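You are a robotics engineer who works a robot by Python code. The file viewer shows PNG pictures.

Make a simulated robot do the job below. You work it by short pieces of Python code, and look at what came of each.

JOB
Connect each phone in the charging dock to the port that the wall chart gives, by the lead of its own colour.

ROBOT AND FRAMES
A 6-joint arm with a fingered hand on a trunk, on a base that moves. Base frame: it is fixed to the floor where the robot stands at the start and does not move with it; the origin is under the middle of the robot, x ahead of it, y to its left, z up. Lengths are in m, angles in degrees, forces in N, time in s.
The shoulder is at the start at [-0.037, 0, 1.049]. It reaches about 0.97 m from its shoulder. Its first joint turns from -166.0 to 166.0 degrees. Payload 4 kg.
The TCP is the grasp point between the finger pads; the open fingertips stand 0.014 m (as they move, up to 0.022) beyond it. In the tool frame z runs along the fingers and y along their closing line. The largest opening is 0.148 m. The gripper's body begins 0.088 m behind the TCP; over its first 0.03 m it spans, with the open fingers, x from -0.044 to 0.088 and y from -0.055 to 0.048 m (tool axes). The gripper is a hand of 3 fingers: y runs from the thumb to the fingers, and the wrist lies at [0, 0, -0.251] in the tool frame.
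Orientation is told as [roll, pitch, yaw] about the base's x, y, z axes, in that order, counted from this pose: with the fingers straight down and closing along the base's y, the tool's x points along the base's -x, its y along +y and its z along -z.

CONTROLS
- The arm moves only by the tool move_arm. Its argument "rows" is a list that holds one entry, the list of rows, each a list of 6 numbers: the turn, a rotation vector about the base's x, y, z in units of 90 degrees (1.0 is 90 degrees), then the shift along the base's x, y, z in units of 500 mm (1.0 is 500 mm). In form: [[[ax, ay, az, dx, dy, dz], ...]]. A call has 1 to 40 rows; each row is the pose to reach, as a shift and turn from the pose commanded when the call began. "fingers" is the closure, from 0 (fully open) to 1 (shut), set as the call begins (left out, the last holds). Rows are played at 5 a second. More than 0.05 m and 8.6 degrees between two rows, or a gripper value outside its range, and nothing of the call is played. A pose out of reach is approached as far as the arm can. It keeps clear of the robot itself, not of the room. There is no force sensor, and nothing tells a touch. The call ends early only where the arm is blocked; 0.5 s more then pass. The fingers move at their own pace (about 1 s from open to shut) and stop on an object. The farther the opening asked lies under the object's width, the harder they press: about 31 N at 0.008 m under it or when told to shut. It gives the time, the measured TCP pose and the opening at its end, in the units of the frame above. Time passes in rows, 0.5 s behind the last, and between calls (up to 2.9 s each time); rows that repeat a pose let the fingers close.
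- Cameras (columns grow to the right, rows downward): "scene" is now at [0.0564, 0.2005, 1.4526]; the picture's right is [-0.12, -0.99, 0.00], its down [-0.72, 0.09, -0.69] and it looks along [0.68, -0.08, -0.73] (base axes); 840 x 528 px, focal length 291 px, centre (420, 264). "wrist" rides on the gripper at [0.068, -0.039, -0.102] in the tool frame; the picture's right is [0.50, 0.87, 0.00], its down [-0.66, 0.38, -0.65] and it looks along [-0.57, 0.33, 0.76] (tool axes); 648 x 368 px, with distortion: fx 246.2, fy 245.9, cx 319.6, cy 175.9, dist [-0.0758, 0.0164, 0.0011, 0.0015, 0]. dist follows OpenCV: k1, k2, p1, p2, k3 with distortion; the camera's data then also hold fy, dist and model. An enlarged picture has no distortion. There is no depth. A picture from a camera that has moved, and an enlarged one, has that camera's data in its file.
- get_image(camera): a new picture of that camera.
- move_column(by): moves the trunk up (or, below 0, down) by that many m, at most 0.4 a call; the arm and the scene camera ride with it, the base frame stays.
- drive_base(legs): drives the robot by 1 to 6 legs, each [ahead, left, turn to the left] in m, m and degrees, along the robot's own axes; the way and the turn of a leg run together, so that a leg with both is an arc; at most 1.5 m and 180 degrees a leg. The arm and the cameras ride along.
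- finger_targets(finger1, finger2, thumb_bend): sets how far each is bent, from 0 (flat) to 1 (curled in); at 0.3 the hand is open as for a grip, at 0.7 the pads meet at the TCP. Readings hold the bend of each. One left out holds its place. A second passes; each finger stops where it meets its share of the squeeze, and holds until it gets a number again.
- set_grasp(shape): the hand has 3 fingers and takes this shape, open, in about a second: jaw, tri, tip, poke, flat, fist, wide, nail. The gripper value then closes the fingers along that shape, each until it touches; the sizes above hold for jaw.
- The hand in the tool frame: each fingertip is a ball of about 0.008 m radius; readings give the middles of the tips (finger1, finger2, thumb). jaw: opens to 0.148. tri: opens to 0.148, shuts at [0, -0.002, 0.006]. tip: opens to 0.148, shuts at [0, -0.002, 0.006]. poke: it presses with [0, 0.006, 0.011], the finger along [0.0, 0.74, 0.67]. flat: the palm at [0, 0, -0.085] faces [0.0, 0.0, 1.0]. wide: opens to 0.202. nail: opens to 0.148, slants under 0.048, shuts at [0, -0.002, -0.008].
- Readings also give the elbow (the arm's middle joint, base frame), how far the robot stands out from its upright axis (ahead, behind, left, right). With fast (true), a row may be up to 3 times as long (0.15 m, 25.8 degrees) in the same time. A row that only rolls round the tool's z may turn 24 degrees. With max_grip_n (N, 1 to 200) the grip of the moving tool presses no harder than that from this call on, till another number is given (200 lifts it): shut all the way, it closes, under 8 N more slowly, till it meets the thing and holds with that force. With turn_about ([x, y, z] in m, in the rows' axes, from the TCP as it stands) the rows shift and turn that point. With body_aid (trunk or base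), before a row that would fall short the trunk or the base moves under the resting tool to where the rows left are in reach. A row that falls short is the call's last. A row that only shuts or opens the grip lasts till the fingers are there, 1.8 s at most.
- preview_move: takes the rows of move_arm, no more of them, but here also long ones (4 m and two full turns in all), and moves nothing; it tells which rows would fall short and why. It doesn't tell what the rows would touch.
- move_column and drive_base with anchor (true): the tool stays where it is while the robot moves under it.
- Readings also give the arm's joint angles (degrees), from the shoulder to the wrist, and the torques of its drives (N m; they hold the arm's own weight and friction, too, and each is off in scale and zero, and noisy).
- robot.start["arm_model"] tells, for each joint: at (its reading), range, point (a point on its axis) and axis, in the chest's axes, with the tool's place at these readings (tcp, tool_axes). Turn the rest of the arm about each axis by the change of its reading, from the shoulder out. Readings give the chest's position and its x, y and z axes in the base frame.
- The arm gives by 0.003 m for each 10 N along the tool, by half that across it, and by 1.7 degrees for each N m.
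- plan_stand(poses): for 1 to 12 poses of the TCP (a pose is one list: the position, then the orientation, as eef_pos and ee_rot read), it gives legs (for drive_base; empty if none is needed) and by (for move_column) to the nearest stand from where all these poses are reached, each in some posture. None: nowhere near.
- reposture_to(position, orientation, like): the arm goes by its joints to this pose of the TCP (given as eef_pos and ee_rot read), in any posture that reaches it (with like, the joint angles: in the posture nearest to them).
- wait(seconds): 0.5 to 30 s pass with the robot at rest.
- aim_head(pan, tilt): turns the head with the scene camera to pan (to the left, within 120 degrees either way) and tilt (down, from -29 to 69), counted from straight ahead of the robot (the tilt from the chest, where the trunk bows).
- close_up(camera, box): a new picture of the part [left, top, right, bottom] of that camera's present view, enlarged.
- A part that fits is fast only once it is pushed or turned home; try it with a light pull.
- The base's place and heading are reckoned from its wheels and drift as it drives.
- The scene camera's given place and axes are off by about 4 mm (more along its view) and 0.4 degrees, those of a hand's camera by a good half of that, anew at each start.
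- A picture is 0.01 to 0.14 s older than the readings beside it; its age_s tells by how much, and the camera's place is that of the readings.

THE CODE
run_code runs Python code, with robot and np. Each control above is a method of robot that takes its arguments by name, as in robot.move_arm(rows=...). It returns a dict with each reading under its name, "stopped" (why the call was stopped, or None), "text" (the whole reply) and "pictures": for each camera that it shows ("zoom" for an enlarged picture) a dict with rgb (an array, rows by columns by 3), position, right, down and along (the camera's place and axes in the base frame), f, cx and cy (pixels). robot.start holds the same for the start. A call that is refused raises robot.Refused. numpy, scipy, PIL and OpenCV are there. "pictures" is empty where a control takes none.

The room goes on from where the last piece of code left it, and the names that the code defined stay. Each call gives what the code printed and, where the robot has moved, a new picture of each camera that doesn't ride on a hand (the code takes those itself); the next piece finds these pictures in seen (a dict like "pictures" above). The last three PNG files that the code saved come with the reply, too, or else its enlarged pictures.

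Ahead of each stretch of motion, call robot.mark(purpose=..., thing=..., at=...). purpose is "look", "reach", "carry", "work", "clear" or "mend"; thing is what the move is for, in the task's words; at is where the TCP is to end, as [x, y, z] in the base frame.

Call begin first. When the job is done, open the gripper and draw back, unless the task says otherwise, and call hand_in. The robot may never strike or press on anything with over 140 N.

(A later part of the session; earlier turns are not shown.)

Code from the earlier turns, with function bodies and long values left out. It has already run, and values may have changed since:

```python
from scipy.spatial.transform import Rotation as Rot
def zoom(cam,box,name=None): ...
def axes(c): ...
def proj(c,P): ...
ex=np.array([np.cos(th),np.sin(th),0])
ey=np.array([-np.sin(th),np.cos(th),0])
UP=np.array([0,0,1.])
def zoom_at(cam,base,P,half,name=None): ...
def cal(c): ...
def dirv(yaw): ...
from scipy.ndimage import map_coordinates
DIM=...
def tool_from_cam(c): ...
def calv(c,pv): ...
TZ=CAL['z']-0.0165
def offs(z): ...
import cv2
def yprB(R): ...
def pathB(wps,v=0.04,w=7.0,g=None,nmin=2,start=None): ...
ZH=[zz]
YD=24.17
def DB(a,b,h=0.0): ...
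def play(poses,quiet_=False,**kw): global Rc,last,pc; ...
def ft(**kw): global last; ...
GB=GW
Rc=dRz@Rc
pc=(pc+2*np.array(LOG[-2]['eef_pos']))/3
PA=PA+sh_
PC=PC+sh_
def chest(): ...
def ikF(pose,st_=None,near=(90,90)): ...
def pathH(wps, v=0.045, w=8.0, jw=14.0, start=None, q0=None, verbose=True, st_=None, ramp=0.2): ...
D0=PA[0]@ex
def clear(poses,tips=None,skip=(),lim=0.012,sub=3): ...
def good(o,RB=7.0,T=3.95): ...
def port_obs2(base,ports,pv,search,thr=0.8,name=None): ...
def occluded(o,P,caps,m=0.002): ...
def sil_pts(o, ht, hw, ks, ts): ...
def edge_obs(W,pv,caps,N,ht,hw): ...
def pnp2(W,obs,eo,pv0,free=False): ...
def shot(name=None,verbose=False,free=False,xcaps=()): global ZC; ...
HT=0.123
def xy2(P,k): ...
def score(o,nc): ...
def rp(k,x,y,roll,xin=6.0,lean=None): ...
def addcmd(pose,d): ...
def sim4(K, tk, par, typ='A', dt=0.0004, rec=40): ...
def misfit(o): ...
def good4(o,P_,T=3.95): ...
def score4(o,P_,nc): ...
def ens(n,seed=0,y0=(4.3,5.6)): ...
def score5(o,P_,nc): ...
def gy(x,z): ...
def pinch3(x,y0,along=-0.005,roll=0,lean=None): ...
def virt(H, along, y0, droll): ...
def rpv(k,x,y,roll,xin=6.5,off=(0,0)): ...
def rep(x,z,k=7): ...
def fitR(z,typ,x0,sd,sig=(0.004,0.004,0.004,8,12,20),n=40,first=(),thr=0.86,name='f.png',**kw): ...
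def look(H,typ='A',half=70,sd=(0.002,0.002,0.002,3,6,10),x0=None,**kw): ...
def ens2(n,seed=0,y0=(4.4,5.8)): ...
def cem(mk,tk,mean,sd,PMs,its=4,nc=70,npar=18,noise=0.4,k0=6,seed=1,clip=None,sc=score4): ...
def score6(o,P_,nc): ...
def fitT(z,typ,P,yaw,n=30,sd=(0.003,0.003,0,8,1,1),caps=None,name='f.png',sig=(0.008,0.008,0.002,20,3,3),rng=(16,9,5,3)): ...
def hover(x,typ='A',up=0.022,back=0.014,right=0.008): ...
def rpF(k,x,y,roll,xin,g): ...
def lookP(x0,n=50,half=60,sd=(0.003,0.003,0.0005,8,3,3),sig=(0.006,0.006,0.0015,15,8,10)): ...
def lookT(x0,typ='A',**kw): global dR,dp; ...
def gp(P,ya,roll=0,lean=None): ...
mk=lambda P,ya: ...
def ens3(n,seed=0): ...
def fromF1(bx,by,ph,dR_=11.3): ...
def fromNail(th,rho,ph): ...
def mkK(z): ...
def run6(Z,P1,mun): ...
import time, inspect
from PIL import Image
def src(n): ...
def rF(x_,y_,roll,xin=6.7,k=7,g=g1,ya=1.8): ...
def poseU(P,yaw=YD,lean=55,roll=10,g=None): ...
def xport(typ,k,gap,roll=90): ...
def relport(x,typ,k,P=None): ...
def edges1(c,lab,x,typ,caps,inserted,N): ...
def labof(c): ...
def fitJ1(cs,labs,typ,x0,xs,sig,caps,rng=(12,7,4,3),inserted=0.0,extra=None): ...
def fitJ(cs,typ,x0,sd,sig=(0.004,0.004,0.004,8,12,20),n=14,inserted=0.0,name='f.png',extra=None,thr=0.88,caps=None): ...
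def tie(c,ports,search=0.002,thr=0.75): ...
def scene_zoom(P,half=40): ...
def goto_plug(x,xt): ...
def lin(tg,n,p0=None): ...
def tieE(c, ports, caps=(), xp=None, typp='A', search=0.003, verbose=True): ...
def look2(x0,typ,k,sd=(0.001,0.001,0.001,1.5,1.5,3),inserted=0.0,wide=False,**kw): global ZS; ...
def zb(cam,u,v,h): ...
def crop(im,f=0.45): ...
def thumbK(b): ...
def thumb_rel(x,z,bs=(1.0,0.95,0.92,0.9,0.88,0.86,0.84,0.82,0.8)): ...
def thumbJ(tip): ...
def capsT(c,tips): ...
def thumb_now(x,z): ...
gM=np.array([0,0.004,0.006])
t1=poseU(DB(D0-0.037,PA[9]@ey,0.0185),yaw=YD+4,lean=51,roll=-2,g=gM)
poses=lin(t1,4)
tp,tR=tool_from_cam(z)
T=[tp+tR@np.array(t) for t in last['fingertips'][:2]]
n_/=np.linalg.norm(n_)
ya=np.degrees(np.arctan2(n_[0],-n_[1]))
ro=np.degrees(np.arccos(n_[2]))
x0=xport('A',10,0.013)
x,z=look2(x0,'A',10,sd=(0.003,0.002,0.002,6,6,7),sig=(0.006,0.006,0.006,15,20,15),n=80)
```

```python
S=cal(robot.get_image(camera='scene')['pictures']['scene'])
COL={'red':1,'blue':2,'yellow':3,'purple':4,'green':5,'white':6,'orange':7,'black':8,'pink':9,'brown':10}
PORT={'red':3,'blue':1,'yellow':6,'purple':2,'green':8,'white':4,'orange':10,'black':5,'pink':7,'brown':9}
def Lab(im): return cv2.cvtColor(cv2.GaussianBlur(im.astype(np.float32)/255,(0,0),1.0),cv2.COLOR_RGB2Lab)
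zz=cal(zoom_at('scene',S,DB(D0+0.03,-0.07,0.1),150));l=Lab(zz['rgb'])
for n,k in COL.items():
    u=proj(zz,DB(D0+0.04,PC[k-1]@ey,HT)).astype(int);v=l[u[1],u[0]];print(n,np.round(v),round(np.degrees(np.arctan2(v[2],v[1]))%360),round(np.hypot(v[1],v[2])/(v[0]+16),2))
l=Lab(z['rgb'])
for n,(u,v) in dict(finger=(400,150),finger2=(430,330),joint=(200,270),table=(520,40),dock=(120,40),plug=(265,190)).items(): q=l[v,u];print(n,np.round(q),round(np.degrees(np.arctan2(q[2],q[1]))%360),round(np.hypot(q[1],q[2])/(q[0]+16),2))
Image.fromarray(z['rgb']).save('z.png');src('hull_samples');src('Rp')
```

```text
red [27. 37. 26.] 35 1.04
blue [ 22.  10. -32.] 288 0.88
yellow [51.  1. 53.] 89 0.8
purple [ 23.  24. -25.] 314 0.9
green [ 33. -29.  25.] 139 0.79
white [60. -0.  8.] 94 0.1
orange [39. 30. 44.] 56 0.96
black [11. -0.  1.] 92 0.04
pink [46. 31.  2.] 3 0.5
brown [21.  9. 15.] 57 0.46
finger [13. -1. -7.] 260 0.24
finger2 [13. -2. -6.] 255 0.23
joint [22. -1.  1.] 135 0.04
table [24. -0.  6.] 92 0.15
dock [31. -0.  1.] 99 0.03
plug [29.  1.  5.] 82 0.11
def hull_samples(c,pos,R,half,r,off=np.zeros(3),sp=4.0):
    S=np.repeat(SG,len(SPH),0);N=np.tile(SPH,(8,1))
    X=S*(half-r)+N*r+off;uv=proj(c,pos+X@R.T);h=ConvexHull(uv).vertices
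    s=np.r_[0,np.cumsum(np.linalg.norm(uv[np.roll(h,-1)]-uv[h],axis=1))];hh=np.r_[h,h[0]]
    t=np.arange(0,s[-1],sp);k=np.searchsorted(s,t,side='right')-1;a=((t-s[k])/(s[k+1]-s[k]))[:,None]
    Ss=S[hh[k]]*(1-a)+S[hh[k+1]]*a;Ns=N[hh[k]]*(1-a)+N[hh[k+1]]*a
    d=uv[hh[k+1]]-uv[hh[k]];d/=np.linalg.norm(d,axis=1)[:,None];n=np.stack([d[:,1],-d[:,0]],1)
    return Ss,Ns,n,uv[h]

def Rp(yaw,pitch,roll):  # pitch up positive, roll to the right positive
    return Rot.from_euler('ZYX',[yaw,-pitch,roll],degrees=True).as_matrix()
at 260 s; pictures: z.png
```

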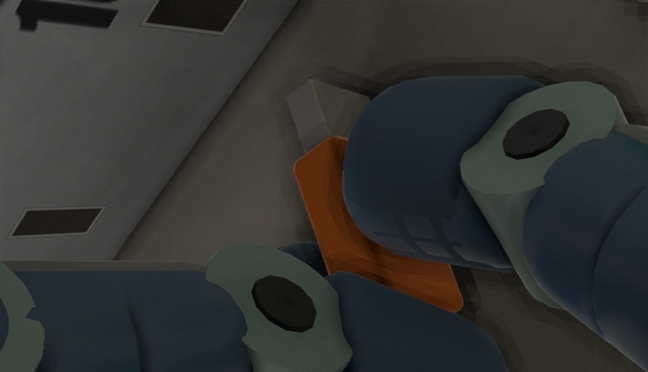

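```python
HUE={'red':(35,14,0.5),'blue':(288,16,0.42),'yellow':(88,12,0.45),'purple':(314,16,0.42),'green':(139,14,0.42),'orange':(53,12,0.5),'pink':(2,22,0.25),'brown':(54,18,0.27)}
def cmap(c,col):
    l=Lab(c['rgb']);h=np.degrees(np.arctan2(l[...,2],l[...,1]))%360;ch=np.hypot(l[...,1],l[...,2]);s=ch/(l[...,0]+16);dh=lambda a:abs((h-a+180)%360-180)
    fing=((dh(258)<32)&(s>0.09)&(s<0.42))|((dh(150)<32)&(s>0.075)&(s<0.36))
    if col in HUE: a,w,t=HUE[col];body=(dh(a)<w)&(s>t)
    else:
        tb=(dh(90)<25)&(s>0.07)&(s<0.25);Lt=np.median(l[...,0][tb]) if tb.any() else 30
        body=((l[...,0]<0.45*Lt)&(s<0.1)) if col=='black' else ((l[...,0]>1.15*Lt)&(s<0.14))
    m=np.where(body,1.,np.where(fing,0.,-1.)).astype(np.float32);return cv2.GaussianBlur(m,(0,0),1.5)
def coarse(cs,typ,col,x0,sd,n=2500,its=8,prior=1.0,seed=0):
    D=DIM[typ];half=np.array([D['L'],D['W'],D['T']])/2-0.0003;M=[cmap(c,col) for c in cs];g=np.random.default_rng(seed);x0=np.array(x0,float);sd=np.array(sd,float)
    FS=[]
    for ax in range(3):
        a1,a2=[a for a in range(3) if a!=ax];n1,n2=[max(3,int(half[a]*2/0.0024)) for a in(a1,a2)]
        u,v=np.meshgrid((np.arange(n1)+0.5)/n1*2-1,(np.arange(n2)+0.5)/n2*2-1);P=np.zeros((u.size,3));P[:,a1]=u.ravel()*half[a1];P[:,a2]=v.ravel()*half[a2];FS.append((P,4e6*half[a1]*half[a2]))
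    def score(X):
        R=Rot.from_euler('ZYX',X[:,3:]*[1,-1,1],degrees=True).as_matrix();s=np.zeros(len(X))
        for c,m in zip(cs,M):
            v=np.array(c['position'])-X[:,:3];v/=np.linalg.norm(v,axis=1)[:,None];vl=np.einsum('nij,ni->nj',R,v)
            for ax,(P,A_) in enumerate(FS):
                Pl=P[None]+np.sign(vl[:,ax])[:,None,None]*np.eye(3)[ax]*half[ax];uv=proj(c,(X[:,None,:3]+np.einsum('nij,nkj->nki',R,Pl)).reshape(-1,3))
                s+=map_coordinates(m,[uv[:,1]-0.5,uv[:,0]-0.5],order=1,mode='constant').reshape(len(X),-1).mean(1)*A_*abs(vl[:,ax])
        return s-prior*(((X-x0)/np.maximum(sd,1e-9))**2).sum(1)
    mu,C=x0,np.diag(sd**2)
    for it in range(its):
        X=g.multivariate_normal(np.zeros(6),C/np.outer(sd+1e-9,sd+1e-9),n)*sd+mu;s=score(X);e=X[np.argsort(-s)[:n//25]];mu=e.mean(0);C=np.cov(e.T)*1.6+np.diag((sd*0.01)**2)
    return mu
CUR='orange'
def look2(x0,typ,k,sd=(0.002,0.002,0.002,4,5,6),inserted=0.0,wide=True,sig=(0.002,0.002,0.002,5,6,6),**kw):
    global ZS
    W,pv=shot(verbose=False);Wc=calv(W,pv);P=(PA if typ=='A' else PC)[k-1]
    z=calv(zoom_at('wrist',Wc,x0[:3]+ex*0.005,70),pv);ZH.append(z);Image.fromarray(W['rgb']).resize((1296,736),Image.BICUBIC).save('w.png')
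    caps=capsT(z,last['fingertips']);zs=scene_zoom(P-ex*0.015);nb=1 if typ=='A' else 0.02
    ports=[(typ,k,1),(typ,k-1,nb),(typ,k+1,nb)]
    zs=tieE(zs,ports,caps,x0,typ,verbose=False);zw=tieE(z,ports,caps,x0,typ);ZS=zs
    if wide: x0=coarse([zw,zs],typ,CUR,x0,sd)
    x=fitJ([zw,zs],typ,x0,(0.0007,0.0007,0.0007,2,2.5,3),sig=sig,inserted=inserted,**kw);relport(x,typ,k);return x,zw
t_=time.time();x,z=look2(x,'A',10,sd=(0.004,0.004,0.004,8,8,12));thumb_now(x,z);print(time.time()-t_)
```

```text
tieE n 43 (9 horiz) score 0.39 shift [ 0.05 -0.09]
fitJ A [ 680.45 -257.81    8.49] [-11.4  -7.2  93. ] inl ['84/90', '54/66'] sd [0.04 0.06 0.08] [0.2 0.3 0.5]
  plug frame: L [-5.4  5.7 -9. ] R [-0.   7.  12.3] heights L,R [15.3 14.8] hand [27.9 51.4 -1.9]
  tip rel port: ahead -17.29 left -2.68 up -10.55 | yaw -11.4 pitch -7.2 roll 93.0
  thumb in plug frame [-26.8  -7.8  12.9]
17.026052474975586
at 260 s; pictures: w.png, f.png
```

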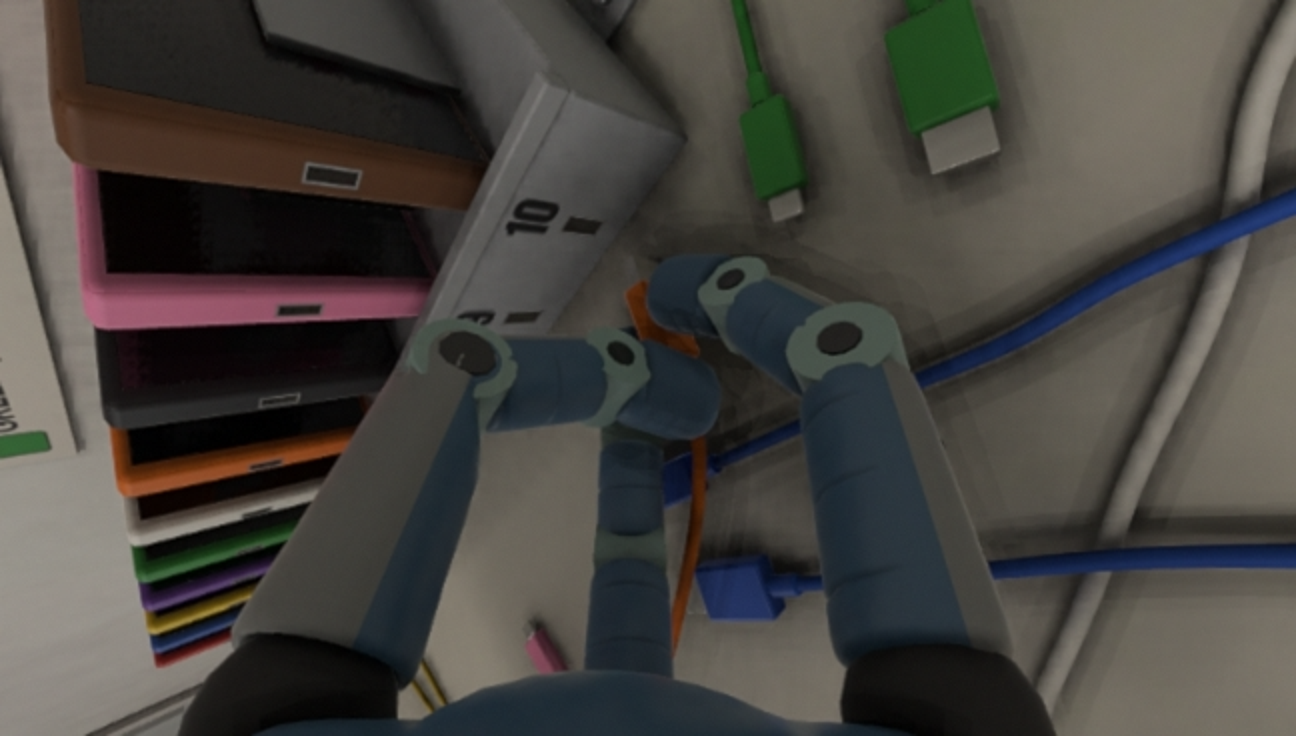

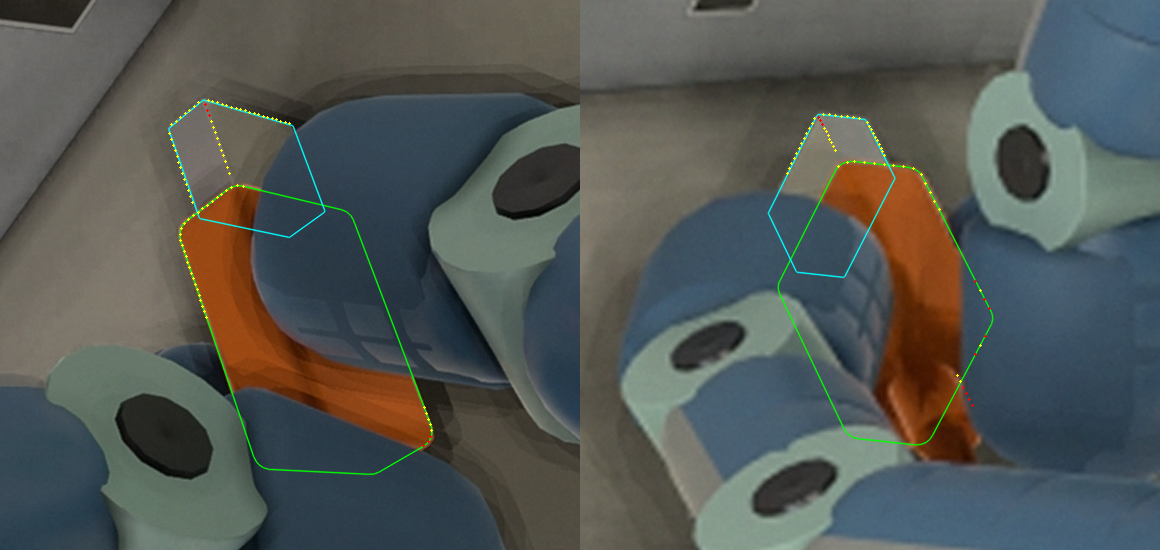

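```python
dp,dR=offs(z)
gM=np.mean(np.array(last['fingertips'][:2]),0)
t1=poseU(DB(0.678,-0.2585,0.0100),yaw=YD+1,lean=51,roll=-2,g=gM)
play(lin(t1,3),max_grip_n=10)
ft(finger1=0.69,finger2=0.69,thumb_bend=0.805)
x0=np.r_[DB(0.681,-0.258,0.0078),YD-6,0,90]
x,z=look2(x0,'A',10,sd=(0.003,0.002,0.001,6,3,6));thumb_now(x,z)
```

```text
t 260.4 tips [[10.4, 3.2, 6.0], [-9.8, 6.2, 5.2], [-0.1, 15.0, -19.8]] q [33, 10, 121, 110, 31, 50] tq [2.44, -15.64, -5.53, 0.51, 0.25, 0.11] err [ 0.6  0.2 -1.2]
t 261.4 bend [0.67, 0.68, 0.8] tips [[9.7, 6.4, 8.9], [-10.2, 5.3, 8.0], [0.1, 11.9, -18.1]] 
   tieE n 37 (9 horiz) score 0.33 shift [ 0.09 -0.08]
fitJ A [ 683.01 -257.81    6.6 ] [-4.7 -0.2 89.9] inl ['84/99', '66/70'] sd [0.04 0.09 0.08] [0.3 0.3 0.4]
  plug frame: L [-3.7  4.6 -9. ] R [-1.5  3.8 10.9] heights L,R [11.2 10.4] hand [25.6 50.9 -1.8]
  tip rel port: ahead -14.24 left -0.38 up -9.98 | yaw -4.7 pitch -0.2 roll 89.9
  thumb in plug frame [-26.9  -3.5  16.2]
at 261 s; pictures: scene, w.png, f.png
```

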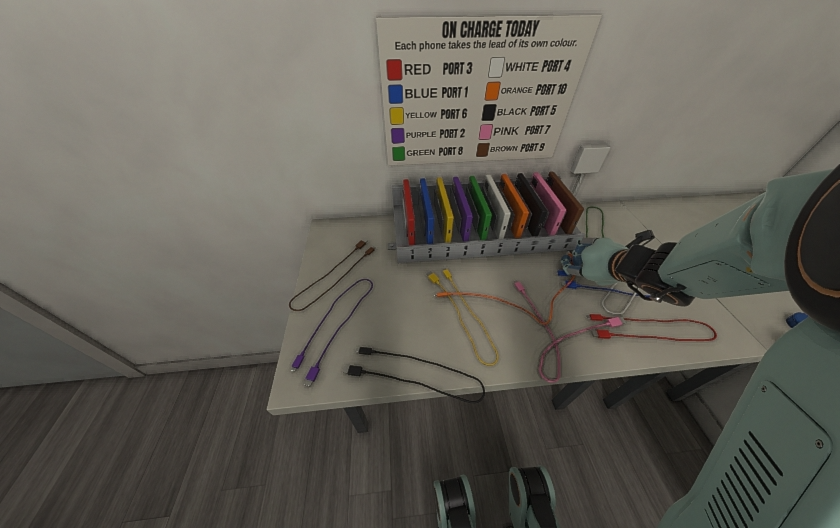

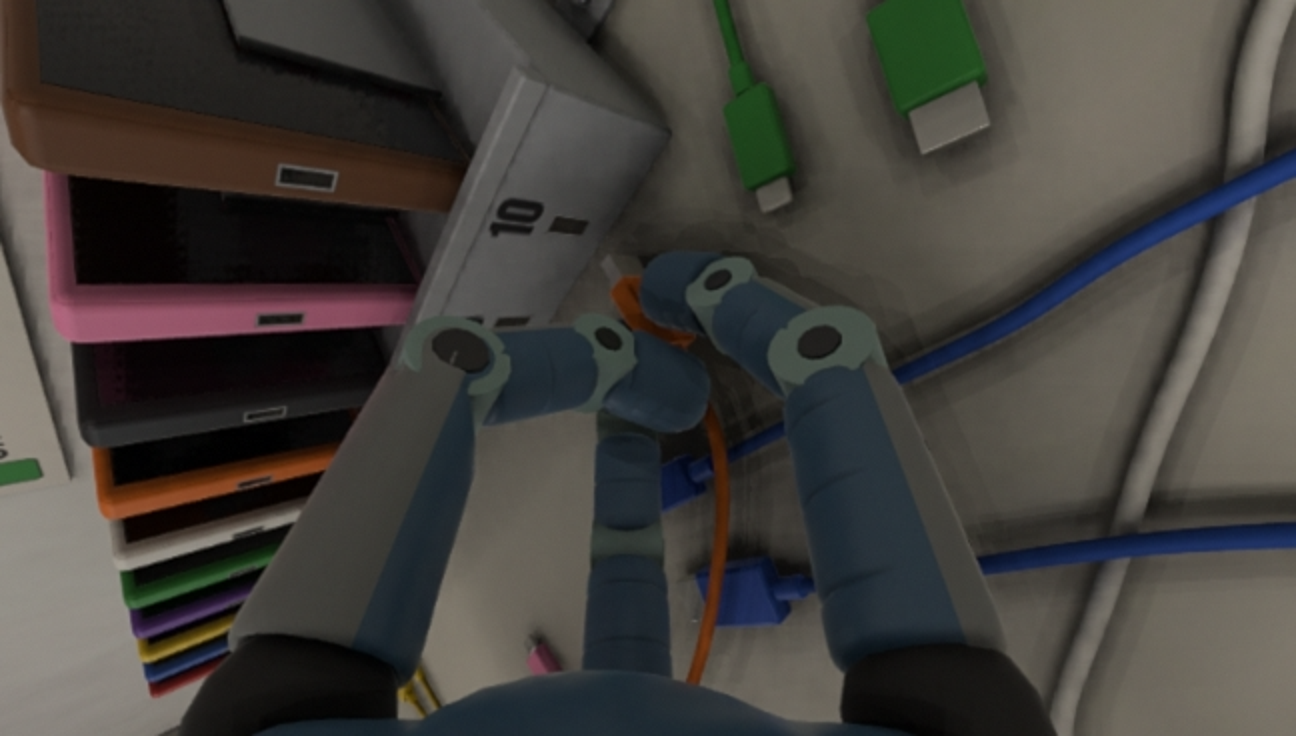

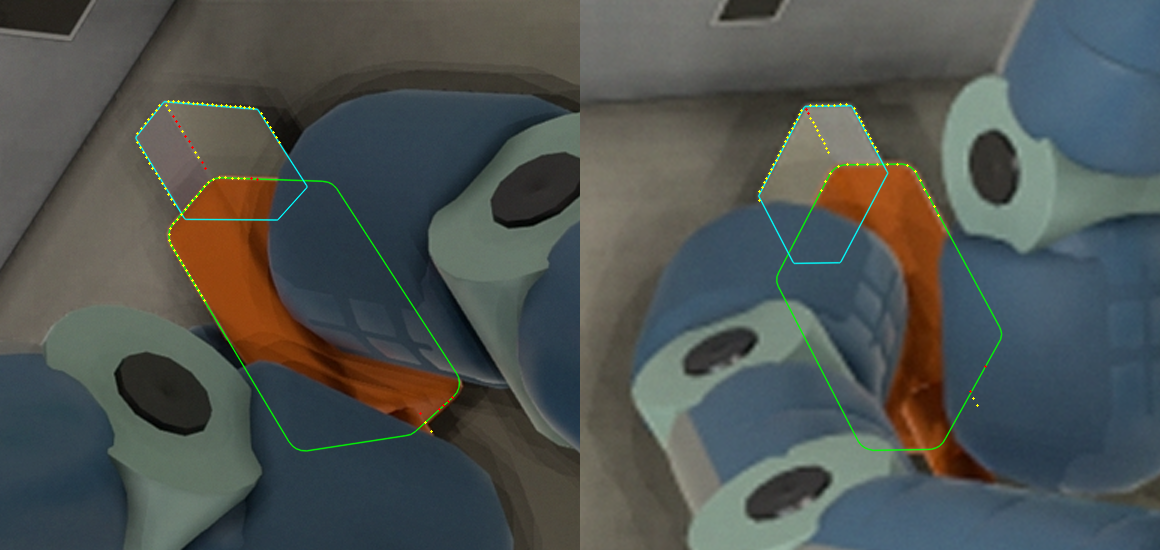

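```python
Wp=cal(robot.get_image(camera='wrist')['pictures']['wrist']);tp,tR=tool_from_cam(Wp)
def ray(c,uv):
    p=cv2.undistortPoints(np.array([[uv]],float),np.array([[c['f'],0,c['cx']],[0,c.get('fy',c['f']),c['cy']],[0,0,1]]),np.array(c.get('dist') if c.get('dist') is not None else [0]*5,float))[0,0]
    d=axes(c).T@np.r_[p,1];return np.array(c['position']),d/np.linalg.norm(d)
def onx(uv,h):
    o,d=ray(Wp,uv);o=tR.T@(o-tp);d=tR.T@d;return o+d*(h-o[0])/d[0]
obs={'1.0':((519,376),(676,408)),'1.0s':((520,382),(679,416)),'.85':((471,354),(628,363)),'.835':((467,353),(621,352)),'.805':((461,349),(607,338)),'.79':((462,351),(597,322))}
for h in(0.009,0.011):
    for k,(a,b) in obs.items():
        A_,B_=onx(np.array(a)/2,h+0.001),onx(np.array(b)/2,h);d=B_-A_;print(h,k,np.round(A_*1e3,1),np.round(B_*1e3,1),round(np.hypot(d[1],d[2])*1e3,1),round(np.degrees(np.arctan2(d[1],d[2])),1))
for b in(0.79,0.805,0.835,0.85,1.0): print(b,np.round(thumbK(b)[1:,1:]*1e3,1).tolist())
zz=zoom('wrist',[200,110,420,235]);Image.fromarray(np.clip(zz['rgb']*1.8,0,255).astype(np.uint8)).resize((1296,736),Image.BICUBIC).save('z.png')
```

```text
0.009 1.0 [ 10.  -26.3 -40. ] [  9.    5.7 -31.4] 33.2 74.9
0.009 1.0s [ 10.  -25.9 -41.2] [  9.    6.3 -33.2] 33.2 76.1
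0.009 .85 [ 10.  -34.7 -39.4] [  9.   -5.4 -24.1] 33.0 62.6
0.009 .835 [ 10.  -35.4 -39.5] [  9.   -7.1 -21.7] 33.4 57.8
0.009 .805 [ 10.  -36.5 -39.1] [  9.  -10.5 -19.2] 32.7 52.5
0.009 .79 [ 10.  -36.2 -39.5] [  9.  -13.1 -15.4] 33.3 43.8
0.011 1.0 [ 12.  -26.7 -42. ] [ 11.    4.3 -33.7] 32.1 74.8
0.011 1.0s [ 12.  -26.3 -43.2] [ 11.    4.8 -35.5] 32.1 76.0
0.011 .85 [ 12.  -34.8 -41.4] [ 11.   -6.5 -26.7] 31.9 62.5
0.011 .835 [ 12.  -35.4 -41.5] [ 11.   -8.1 -24.3] 32.3 57.8
0.011 .805 [ 12.  -36.5 -41.2] [ 11.  -11.4 -21.9] 31.6 52.4
0.011 .79 [ 12.  -36.2 -41.5] [ 11.  -13.9 -18.3] 32.2 43.8
0.79 [[-38.2, -40.1], [-14.8, -16.9], [5.4, -6.4]]
0.805 [[-37.4, -40.1], [-13.0, -17.8], [7.6, -8.3]]
0.835 [[-35.7, -40.0], [-9.5, -19.9], [11.9, -12.3]]
0.85 [[-34.8, -40.0], [-7.8, -21.1], [13.9, -14.4]]
1.0 [[-26.5, -40.6], [6.0, -34.6], [28.4, -38.2]]
at 261 s; pictures: z.png
```

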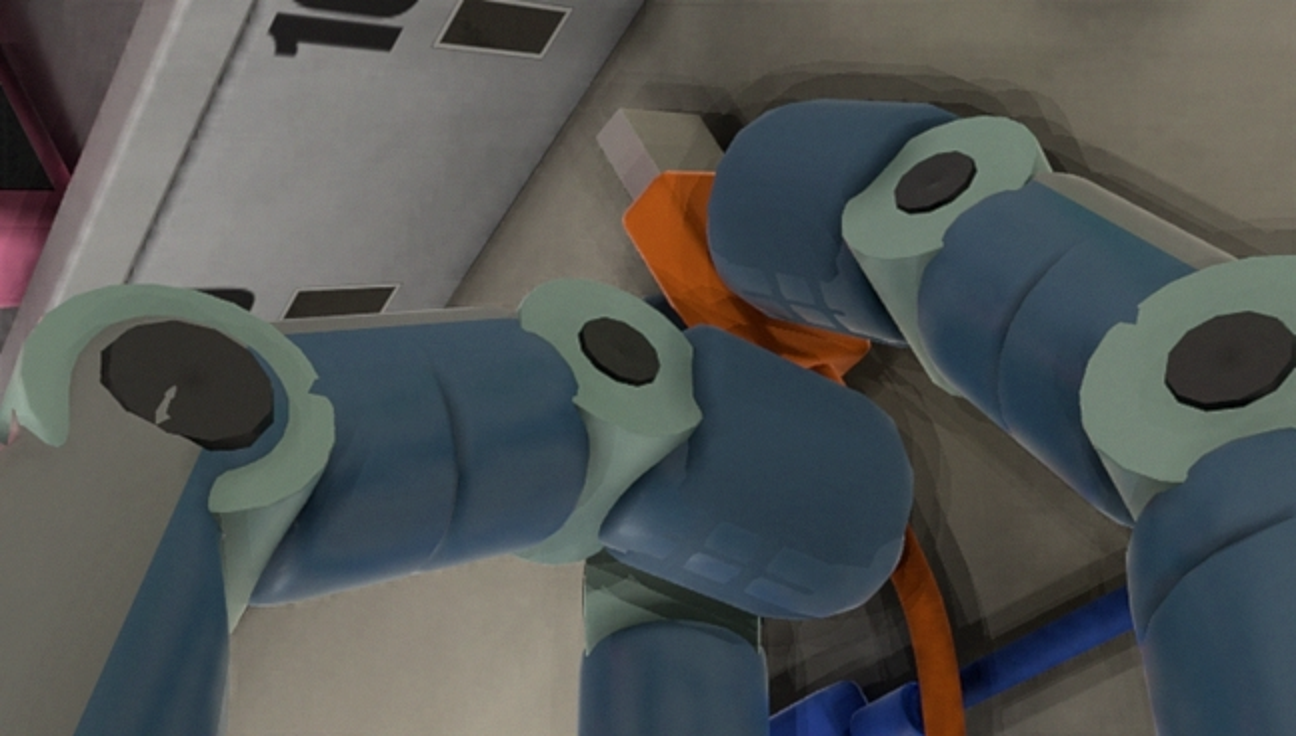

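```python
TH=np.array([[0.70,-43.2,-40.7,-26.5,-12.2,-9.9,3.3],[0.79,-36.8,-39.8,-13.1,-15.8,9.0,-12.0],[0.835,-35.4,-39.7,-7.1,-21.9,14.6,-18.5],[0.86,-34.5,-39.6,-5.0,-24.4,18,-22.8],[1.0,-26.3,-40.2,5.7,-31.8,28.2,-38.6],[1.03,-25.9,-41.2,6.3,-33.4,27,-43]])
def thumbK(b):
    v=[np.interp(b,TH[:,0],TH[:,j]) for j in range(1,7)];return np.array([[0,-34.5,-95],[0,v[0],v[1]],[0,v[2],v[3]],[0,v[4],v[5]]])/1e3
dp,dR=offs(z)
gM=np.mean(np.array(last['fingertips'][:2]),0);tp,tR=tool_from_cam(z);Pm=tp+tR@gM;Pm[2]=TZ+0.0112
t1=poseU(Pm,yaw=YD+1,lean=63,roll=-1,g=gM);print(ikF(t1,chest()))
poses=pathB([(t1[0]+t1[1]@gM,yprB(t1[1]))],g=gM,w=5);clear(poses,lim=0.02)
robot.mark(purpose='work',thing='orange lead, dock plug (thumb behind its tail)',at=t1[0].tolist())
play(poses)
x0=x.copy();x0[2]=TZ+0.0075
x,z=look2(x0,'A',10,sd=(0.002,0.002,0.001,4,4,4));thumb_now(x,z);thumb_rel(x,z,(0.81,0.79,0.77))
```

```text
[ 34.8485  12.9595 127.3087 130.8352  46.2478  28.4233]
clearance {'table': (np.float64(1.4), 'F2m', 4)}
t 262.9 tips [[10.9, 6.1, 7.6], [-10.1, 3.7, 7.4], [0.5, 13.3, -18.6]] q [35, 13, 127, 130, 46, 29] tq [2.49, -13.74, -4.36, 0.22, 0.39, 0.04] err [ 0.   0.5 -0.4]
   tieE n 42 (17 horiz) score 0.45 shift [-0.32  0.39]
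fitJ A [ 682.5  -255.62    7.53] [-14.2   2.9  96.8] inl ['79/90', '75/91'] sd [0.04 0.08 0.07] [0.3 0.3 0.5]
  plug frame: L [-3.7  4.4 -7.3] R [ 0.7  4.8 13.4] heights L,R [12.5 10.7] hand [24.7 62.8 -1.2]
  tip rel port: ahead -15.33 left -1.50 up -7.94 | yaw -14.2 pitch 2.9 roll 96.8
  thumb in plug frame [-27.4 -10.5  10. ]
0.81 tip [-23.5  -9.    9.7] joint [-16.   -6.8  30.5]
0.79 tip [-19.9  -8.   10.4] joint [-12.5  -5.9  31.4]
0.77 tip [-15.1  -6.7  12.3] joint [-10.4  -5.3  33.6]
at 264 s; pictures: scene, w.png, f.png
```

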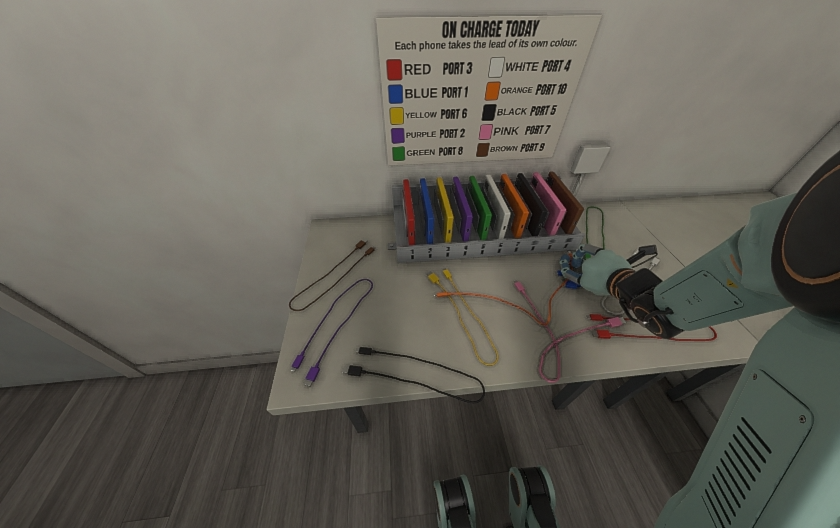

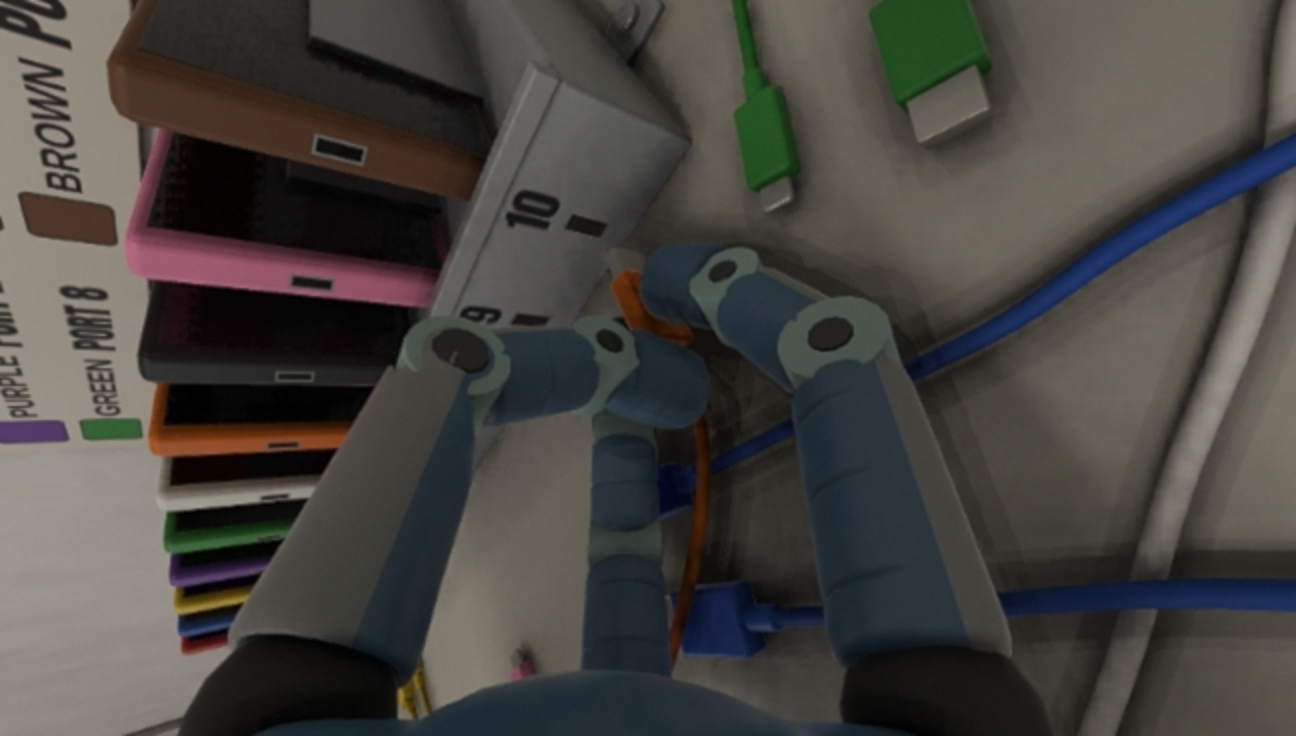

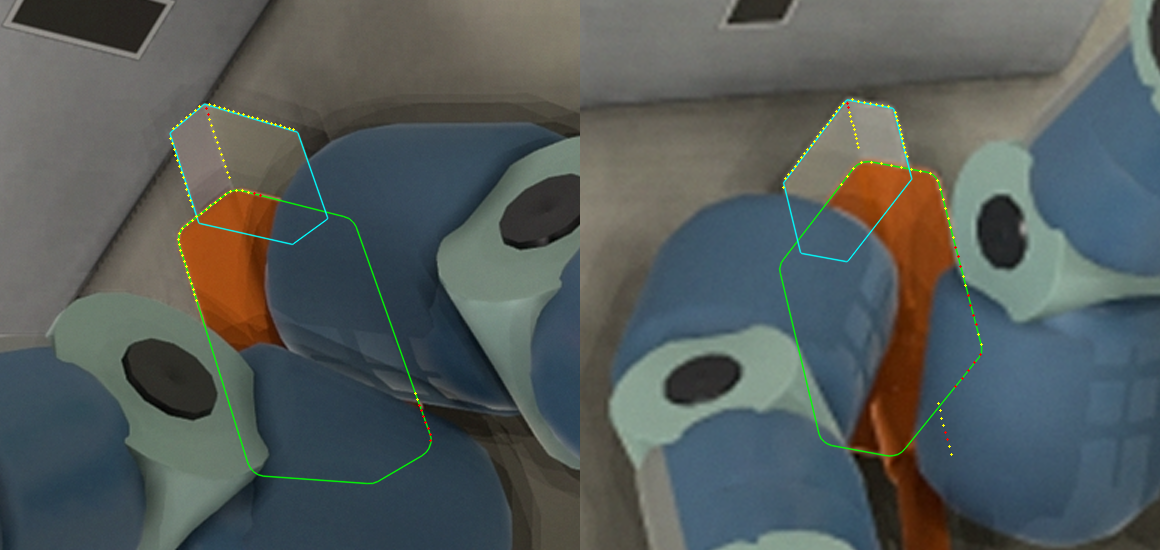

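```python
xt=xport('A',10,0.003);xt[3]=YD-2;xt[2]+=0.001;tg=goto_plug(x,xt);print(yprB(tg[1]),ikF(tg,chest()))
P0=pc+Rc@GB;P1=tg[0]+tg[1]@GB
poses=pathH([P0+UP*0.006+(P1-P0)*0.2,tg],v=0.012,w=6);clear(poses,lim=0.02)
robot.mark(purpose='carry',thing='orange lead, dock plug to port 10',at=tg[0].tolist())
play(poses)
x,z=look2(xt,'A',10);thumb_now(x,z)
```

```text
[37.093  58.4971 -7.1765] [ 37.6365  13.9837 118.8604 109.4375  45.3712  36.1672]
rows 3 way [[35, 13, 127, 131, 46, 28], [38, 14, 119, 109, 45, 36]] J2min 13 J3max 127
clearance {'table': (np.float64(3.8), 'F2m', 0), 'dock': (np.float64(16.7), 'F1tip', 2)}
t 264.8 tips [[9.8, 2.1, 4.7], [-11.5, 3.9, 6.1], [-0.3, 13.0, -16.4]] q [38, 14, 119, 110, 46, 36] tq [2.77, -17.34, -5.83, 0.77, 0.62, 0.07] err [ 0.4  0.4 -0.4]
   tieE n 22 (8 horiz) score 0.37 shift [-0.03  0.39]
fitJ A [ 694.46 -260.43   18.48] [ 2.1  7.1 78.9] inl ['77/82', '67/87'] sd [0.04 0.09 0.08] [0.3 0.3 0.5]
  plug frame: L [-3.8  5.7 -8.6] R [ 0.4  6.  12.4] heights L,R [21.9 26.7] hand [37.2 58.6 -7. ]
  tip rel port: ahead -2.90 left -0.58 up 4.51 | yaw 2.1 pitch 7.1 roll 78.9
  thumb in plug frame [-24.5  -5.4  11.8]
at 265 s; pictures: scene, w.png, f.png
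```

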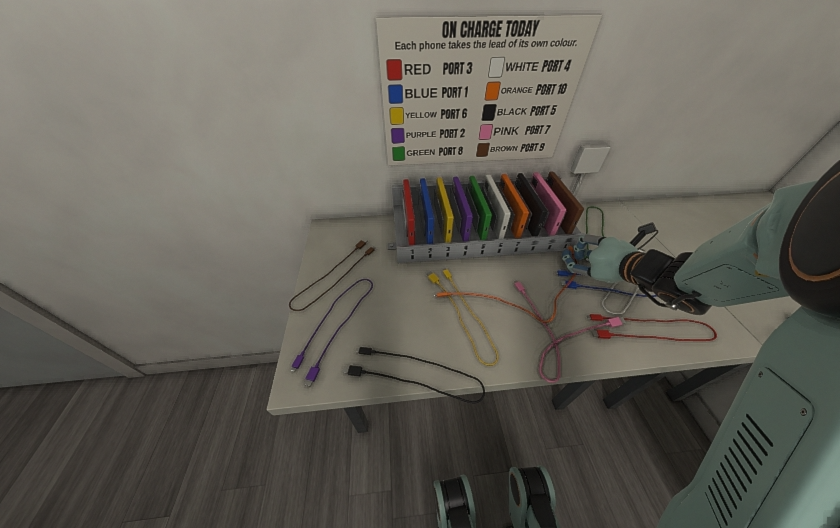

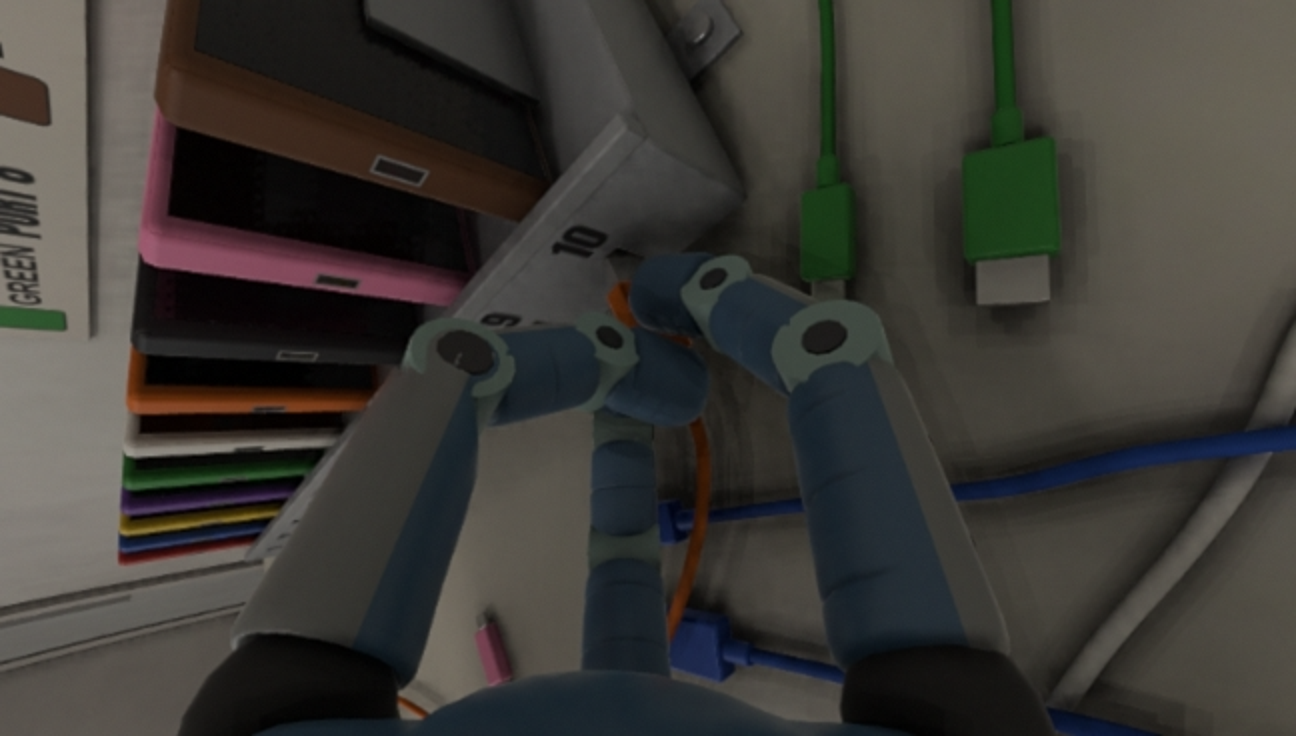

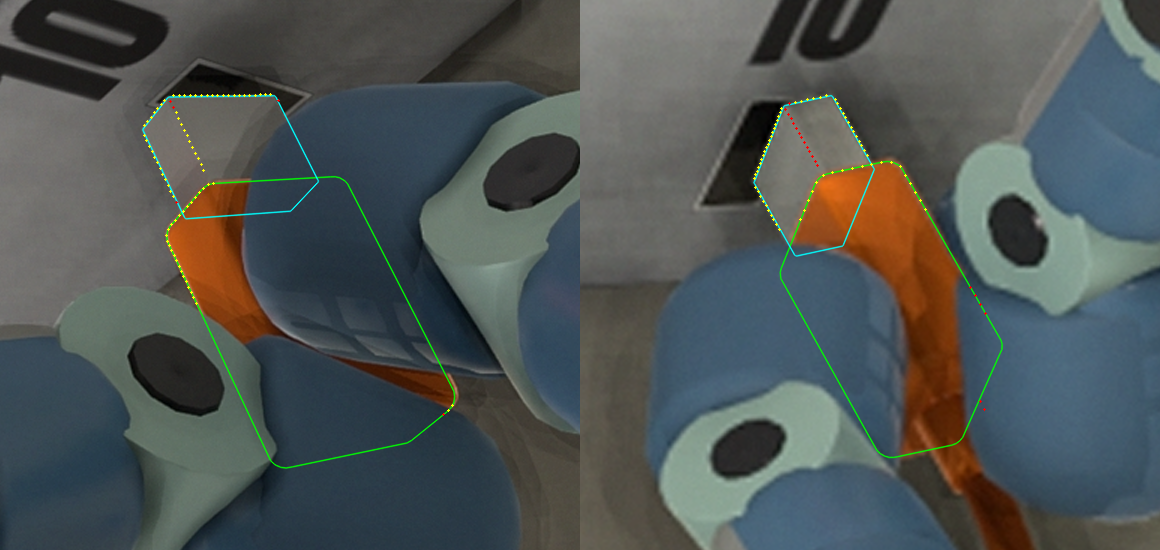

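```python
xt=xport('A',10,0.0012);tg=goto_plug(x,xt);print(yprB(tg[1]),ikF(tg,chest()))
poses=lin(tg,3);clear(poses,lim=0.02)
robot.mark(purpose='work',thing='orange lead, dock plug into port 10',at=(tg[0]+ex*0.011).tolist())
play(poses)
x,z=look2(xt,'A',10,sd=(0.001,0.001,0.001,3,3,4));thumb_now(x,z)
```

```text
[35.7841 53.6865  5.0951] [ 38.8256  15.5921 112.4741  93.6087  46.4544  61.0874]
clearance {'table': (np.float64(11.3), 'F2m', 0), 'dock': (np.float64(14.4), 'F1tip', 2)}
t 266.1 tips [[8.8, 3.6, 5.3], [-12.8, 3.9, 5.3], [-0.3, 13.0, -16.4]] q [39, 16, 112, 93, 47, 62] tq [2.24, -17.93, -5.94, 0.76, 0.42, 0.06] err [0.2 1.4 0.2]
   tieE n 20 (7 horiz) score 0.23 shift [-0.11  0.69]
fitJ A [ 696.76 -258.93   16.41] [-1.1  1.8 91.4] inl ['76/87', '36/80'] sd [0.05 0.13 0.09] [0.4 0.3 0.7]
  plug frame: L [-5.   6.4 -9.4] R [-0.1  5.  11.5] heights L,R [22.9 21.1] hand [35.9 53.6  5.4]
  tip rel port: ahead -0.44 left -0.23 up 0.55 | yaw -1.1 pitch 1.8 roll 91.4
  thumb in plug frame [-24.2  -8.5  11.6]
at 266 s; pictures: scene, w.png, f.png
```

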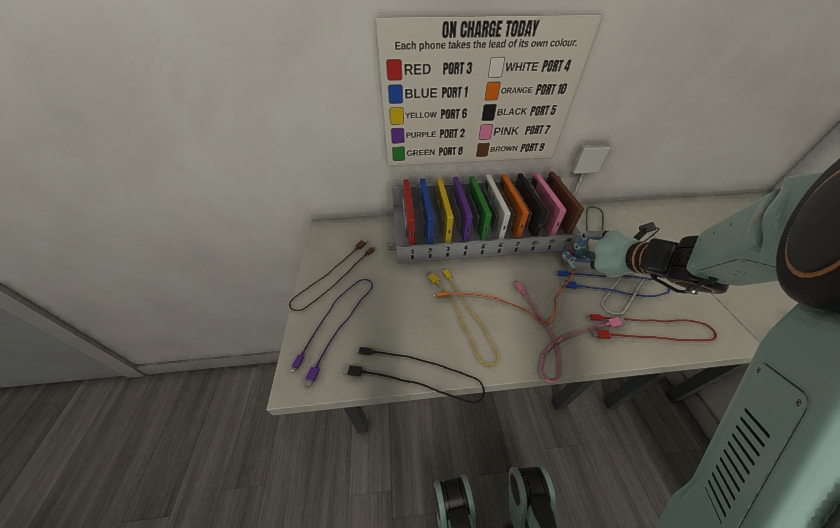

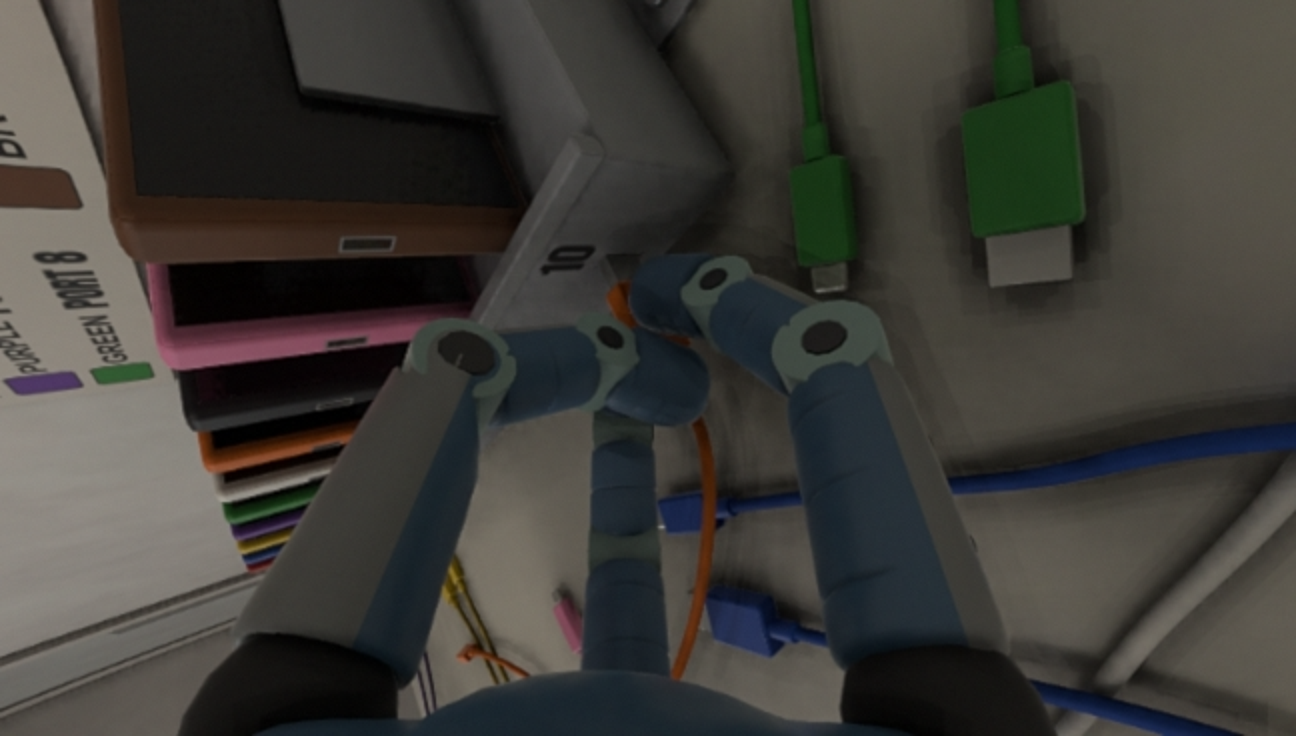

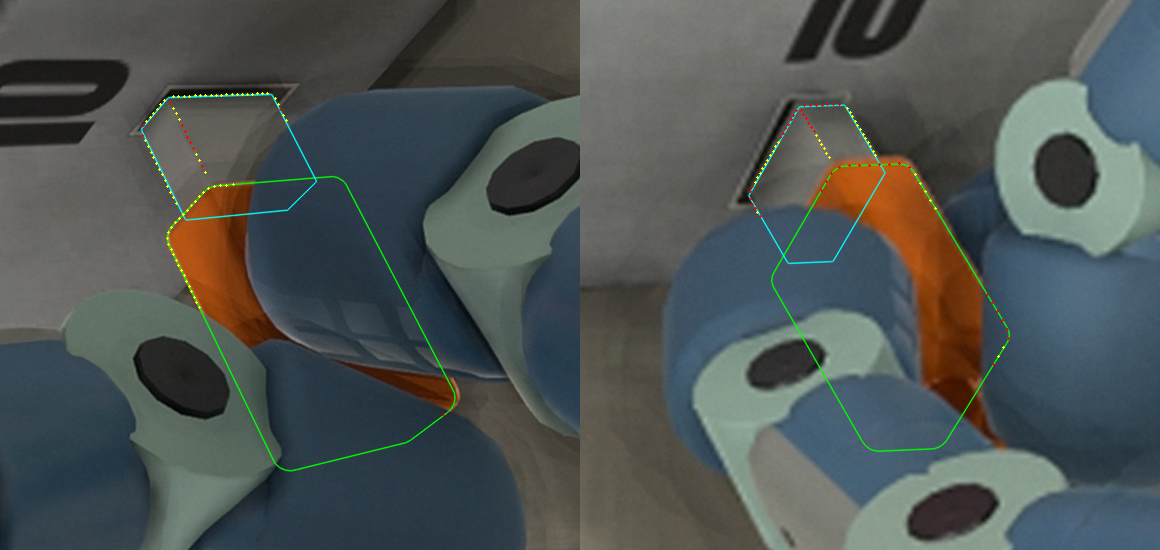

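```python
gM=np.array([-0.0015,0.0037,0.0054])
t1=(pc-UP*0.0009+ey*0.0002,Rc);t2=(t1[0]+ex*0.0035,Rc)
a=yprB(Rc);Pm=t2[0]+Rc@gM+ex*0.002-UP*0.0005
rot=pathB([(Pm,a+[-15,7,-2])],g=gM,w=5,start=t2)
poses=[t1]+lin(t2,2,t1)+rot;clear(poses,lim=0.02);print(ikF(poses[-1],chest()))
play(poses)
x0=xport('A',10,-0.002)
x,z=look2(x0,'A',10,sd=(0.0015,0.001,0.001,4,4,4),inserted=0.003);thumb_now(x,z)
```

```text
clearance {'table': (np.float64(9.3), 'F1m', 8), 'dock': (np.float64(10.9), 'F1tip', 2), 'ph10': (np.float64(17.6), 'F2tip', 8)}
[ 32.8439  12.5749 123.0604 129.2304  39.5764  38.3114]
t 268.4 tips [[11.7, 2.5, 5.7], [-12.6, 5.7, 5.9], [-0.2, 10.0, -15.0]] q [33, 12, 123, 129, 39, 39] tq [2.26, -16.66, -5.58, 0.6, 0.7, 0.01] err [ 1.3  1.5 -1. ]
   tieE n 12 (6 horiz) score 0.44 shift [0.02 0.3 ]
fitJ A [ 697.11 -258.93   12.83] [  0.1  -6.6 101.6] inl ['21/24', '8/17'] sd [0.16 0.14 0.13] [0.8 0.7 1.9]
  plug frame: L [  1.3   5.5 -11.1] R [ 1.1 11.9 12.6] heights L,R [20.2 21.8] hand [20.9 60.4  3.2]
  tip rel port: ahead -0.21 left 0.22 up -6.02 | yaw 0.1 pitch -6.6 roll 101.6
  thumb in plug frame [-20.2  -1.8  11. ]
at 269 s; pictures: scene, w.png, f.png
```

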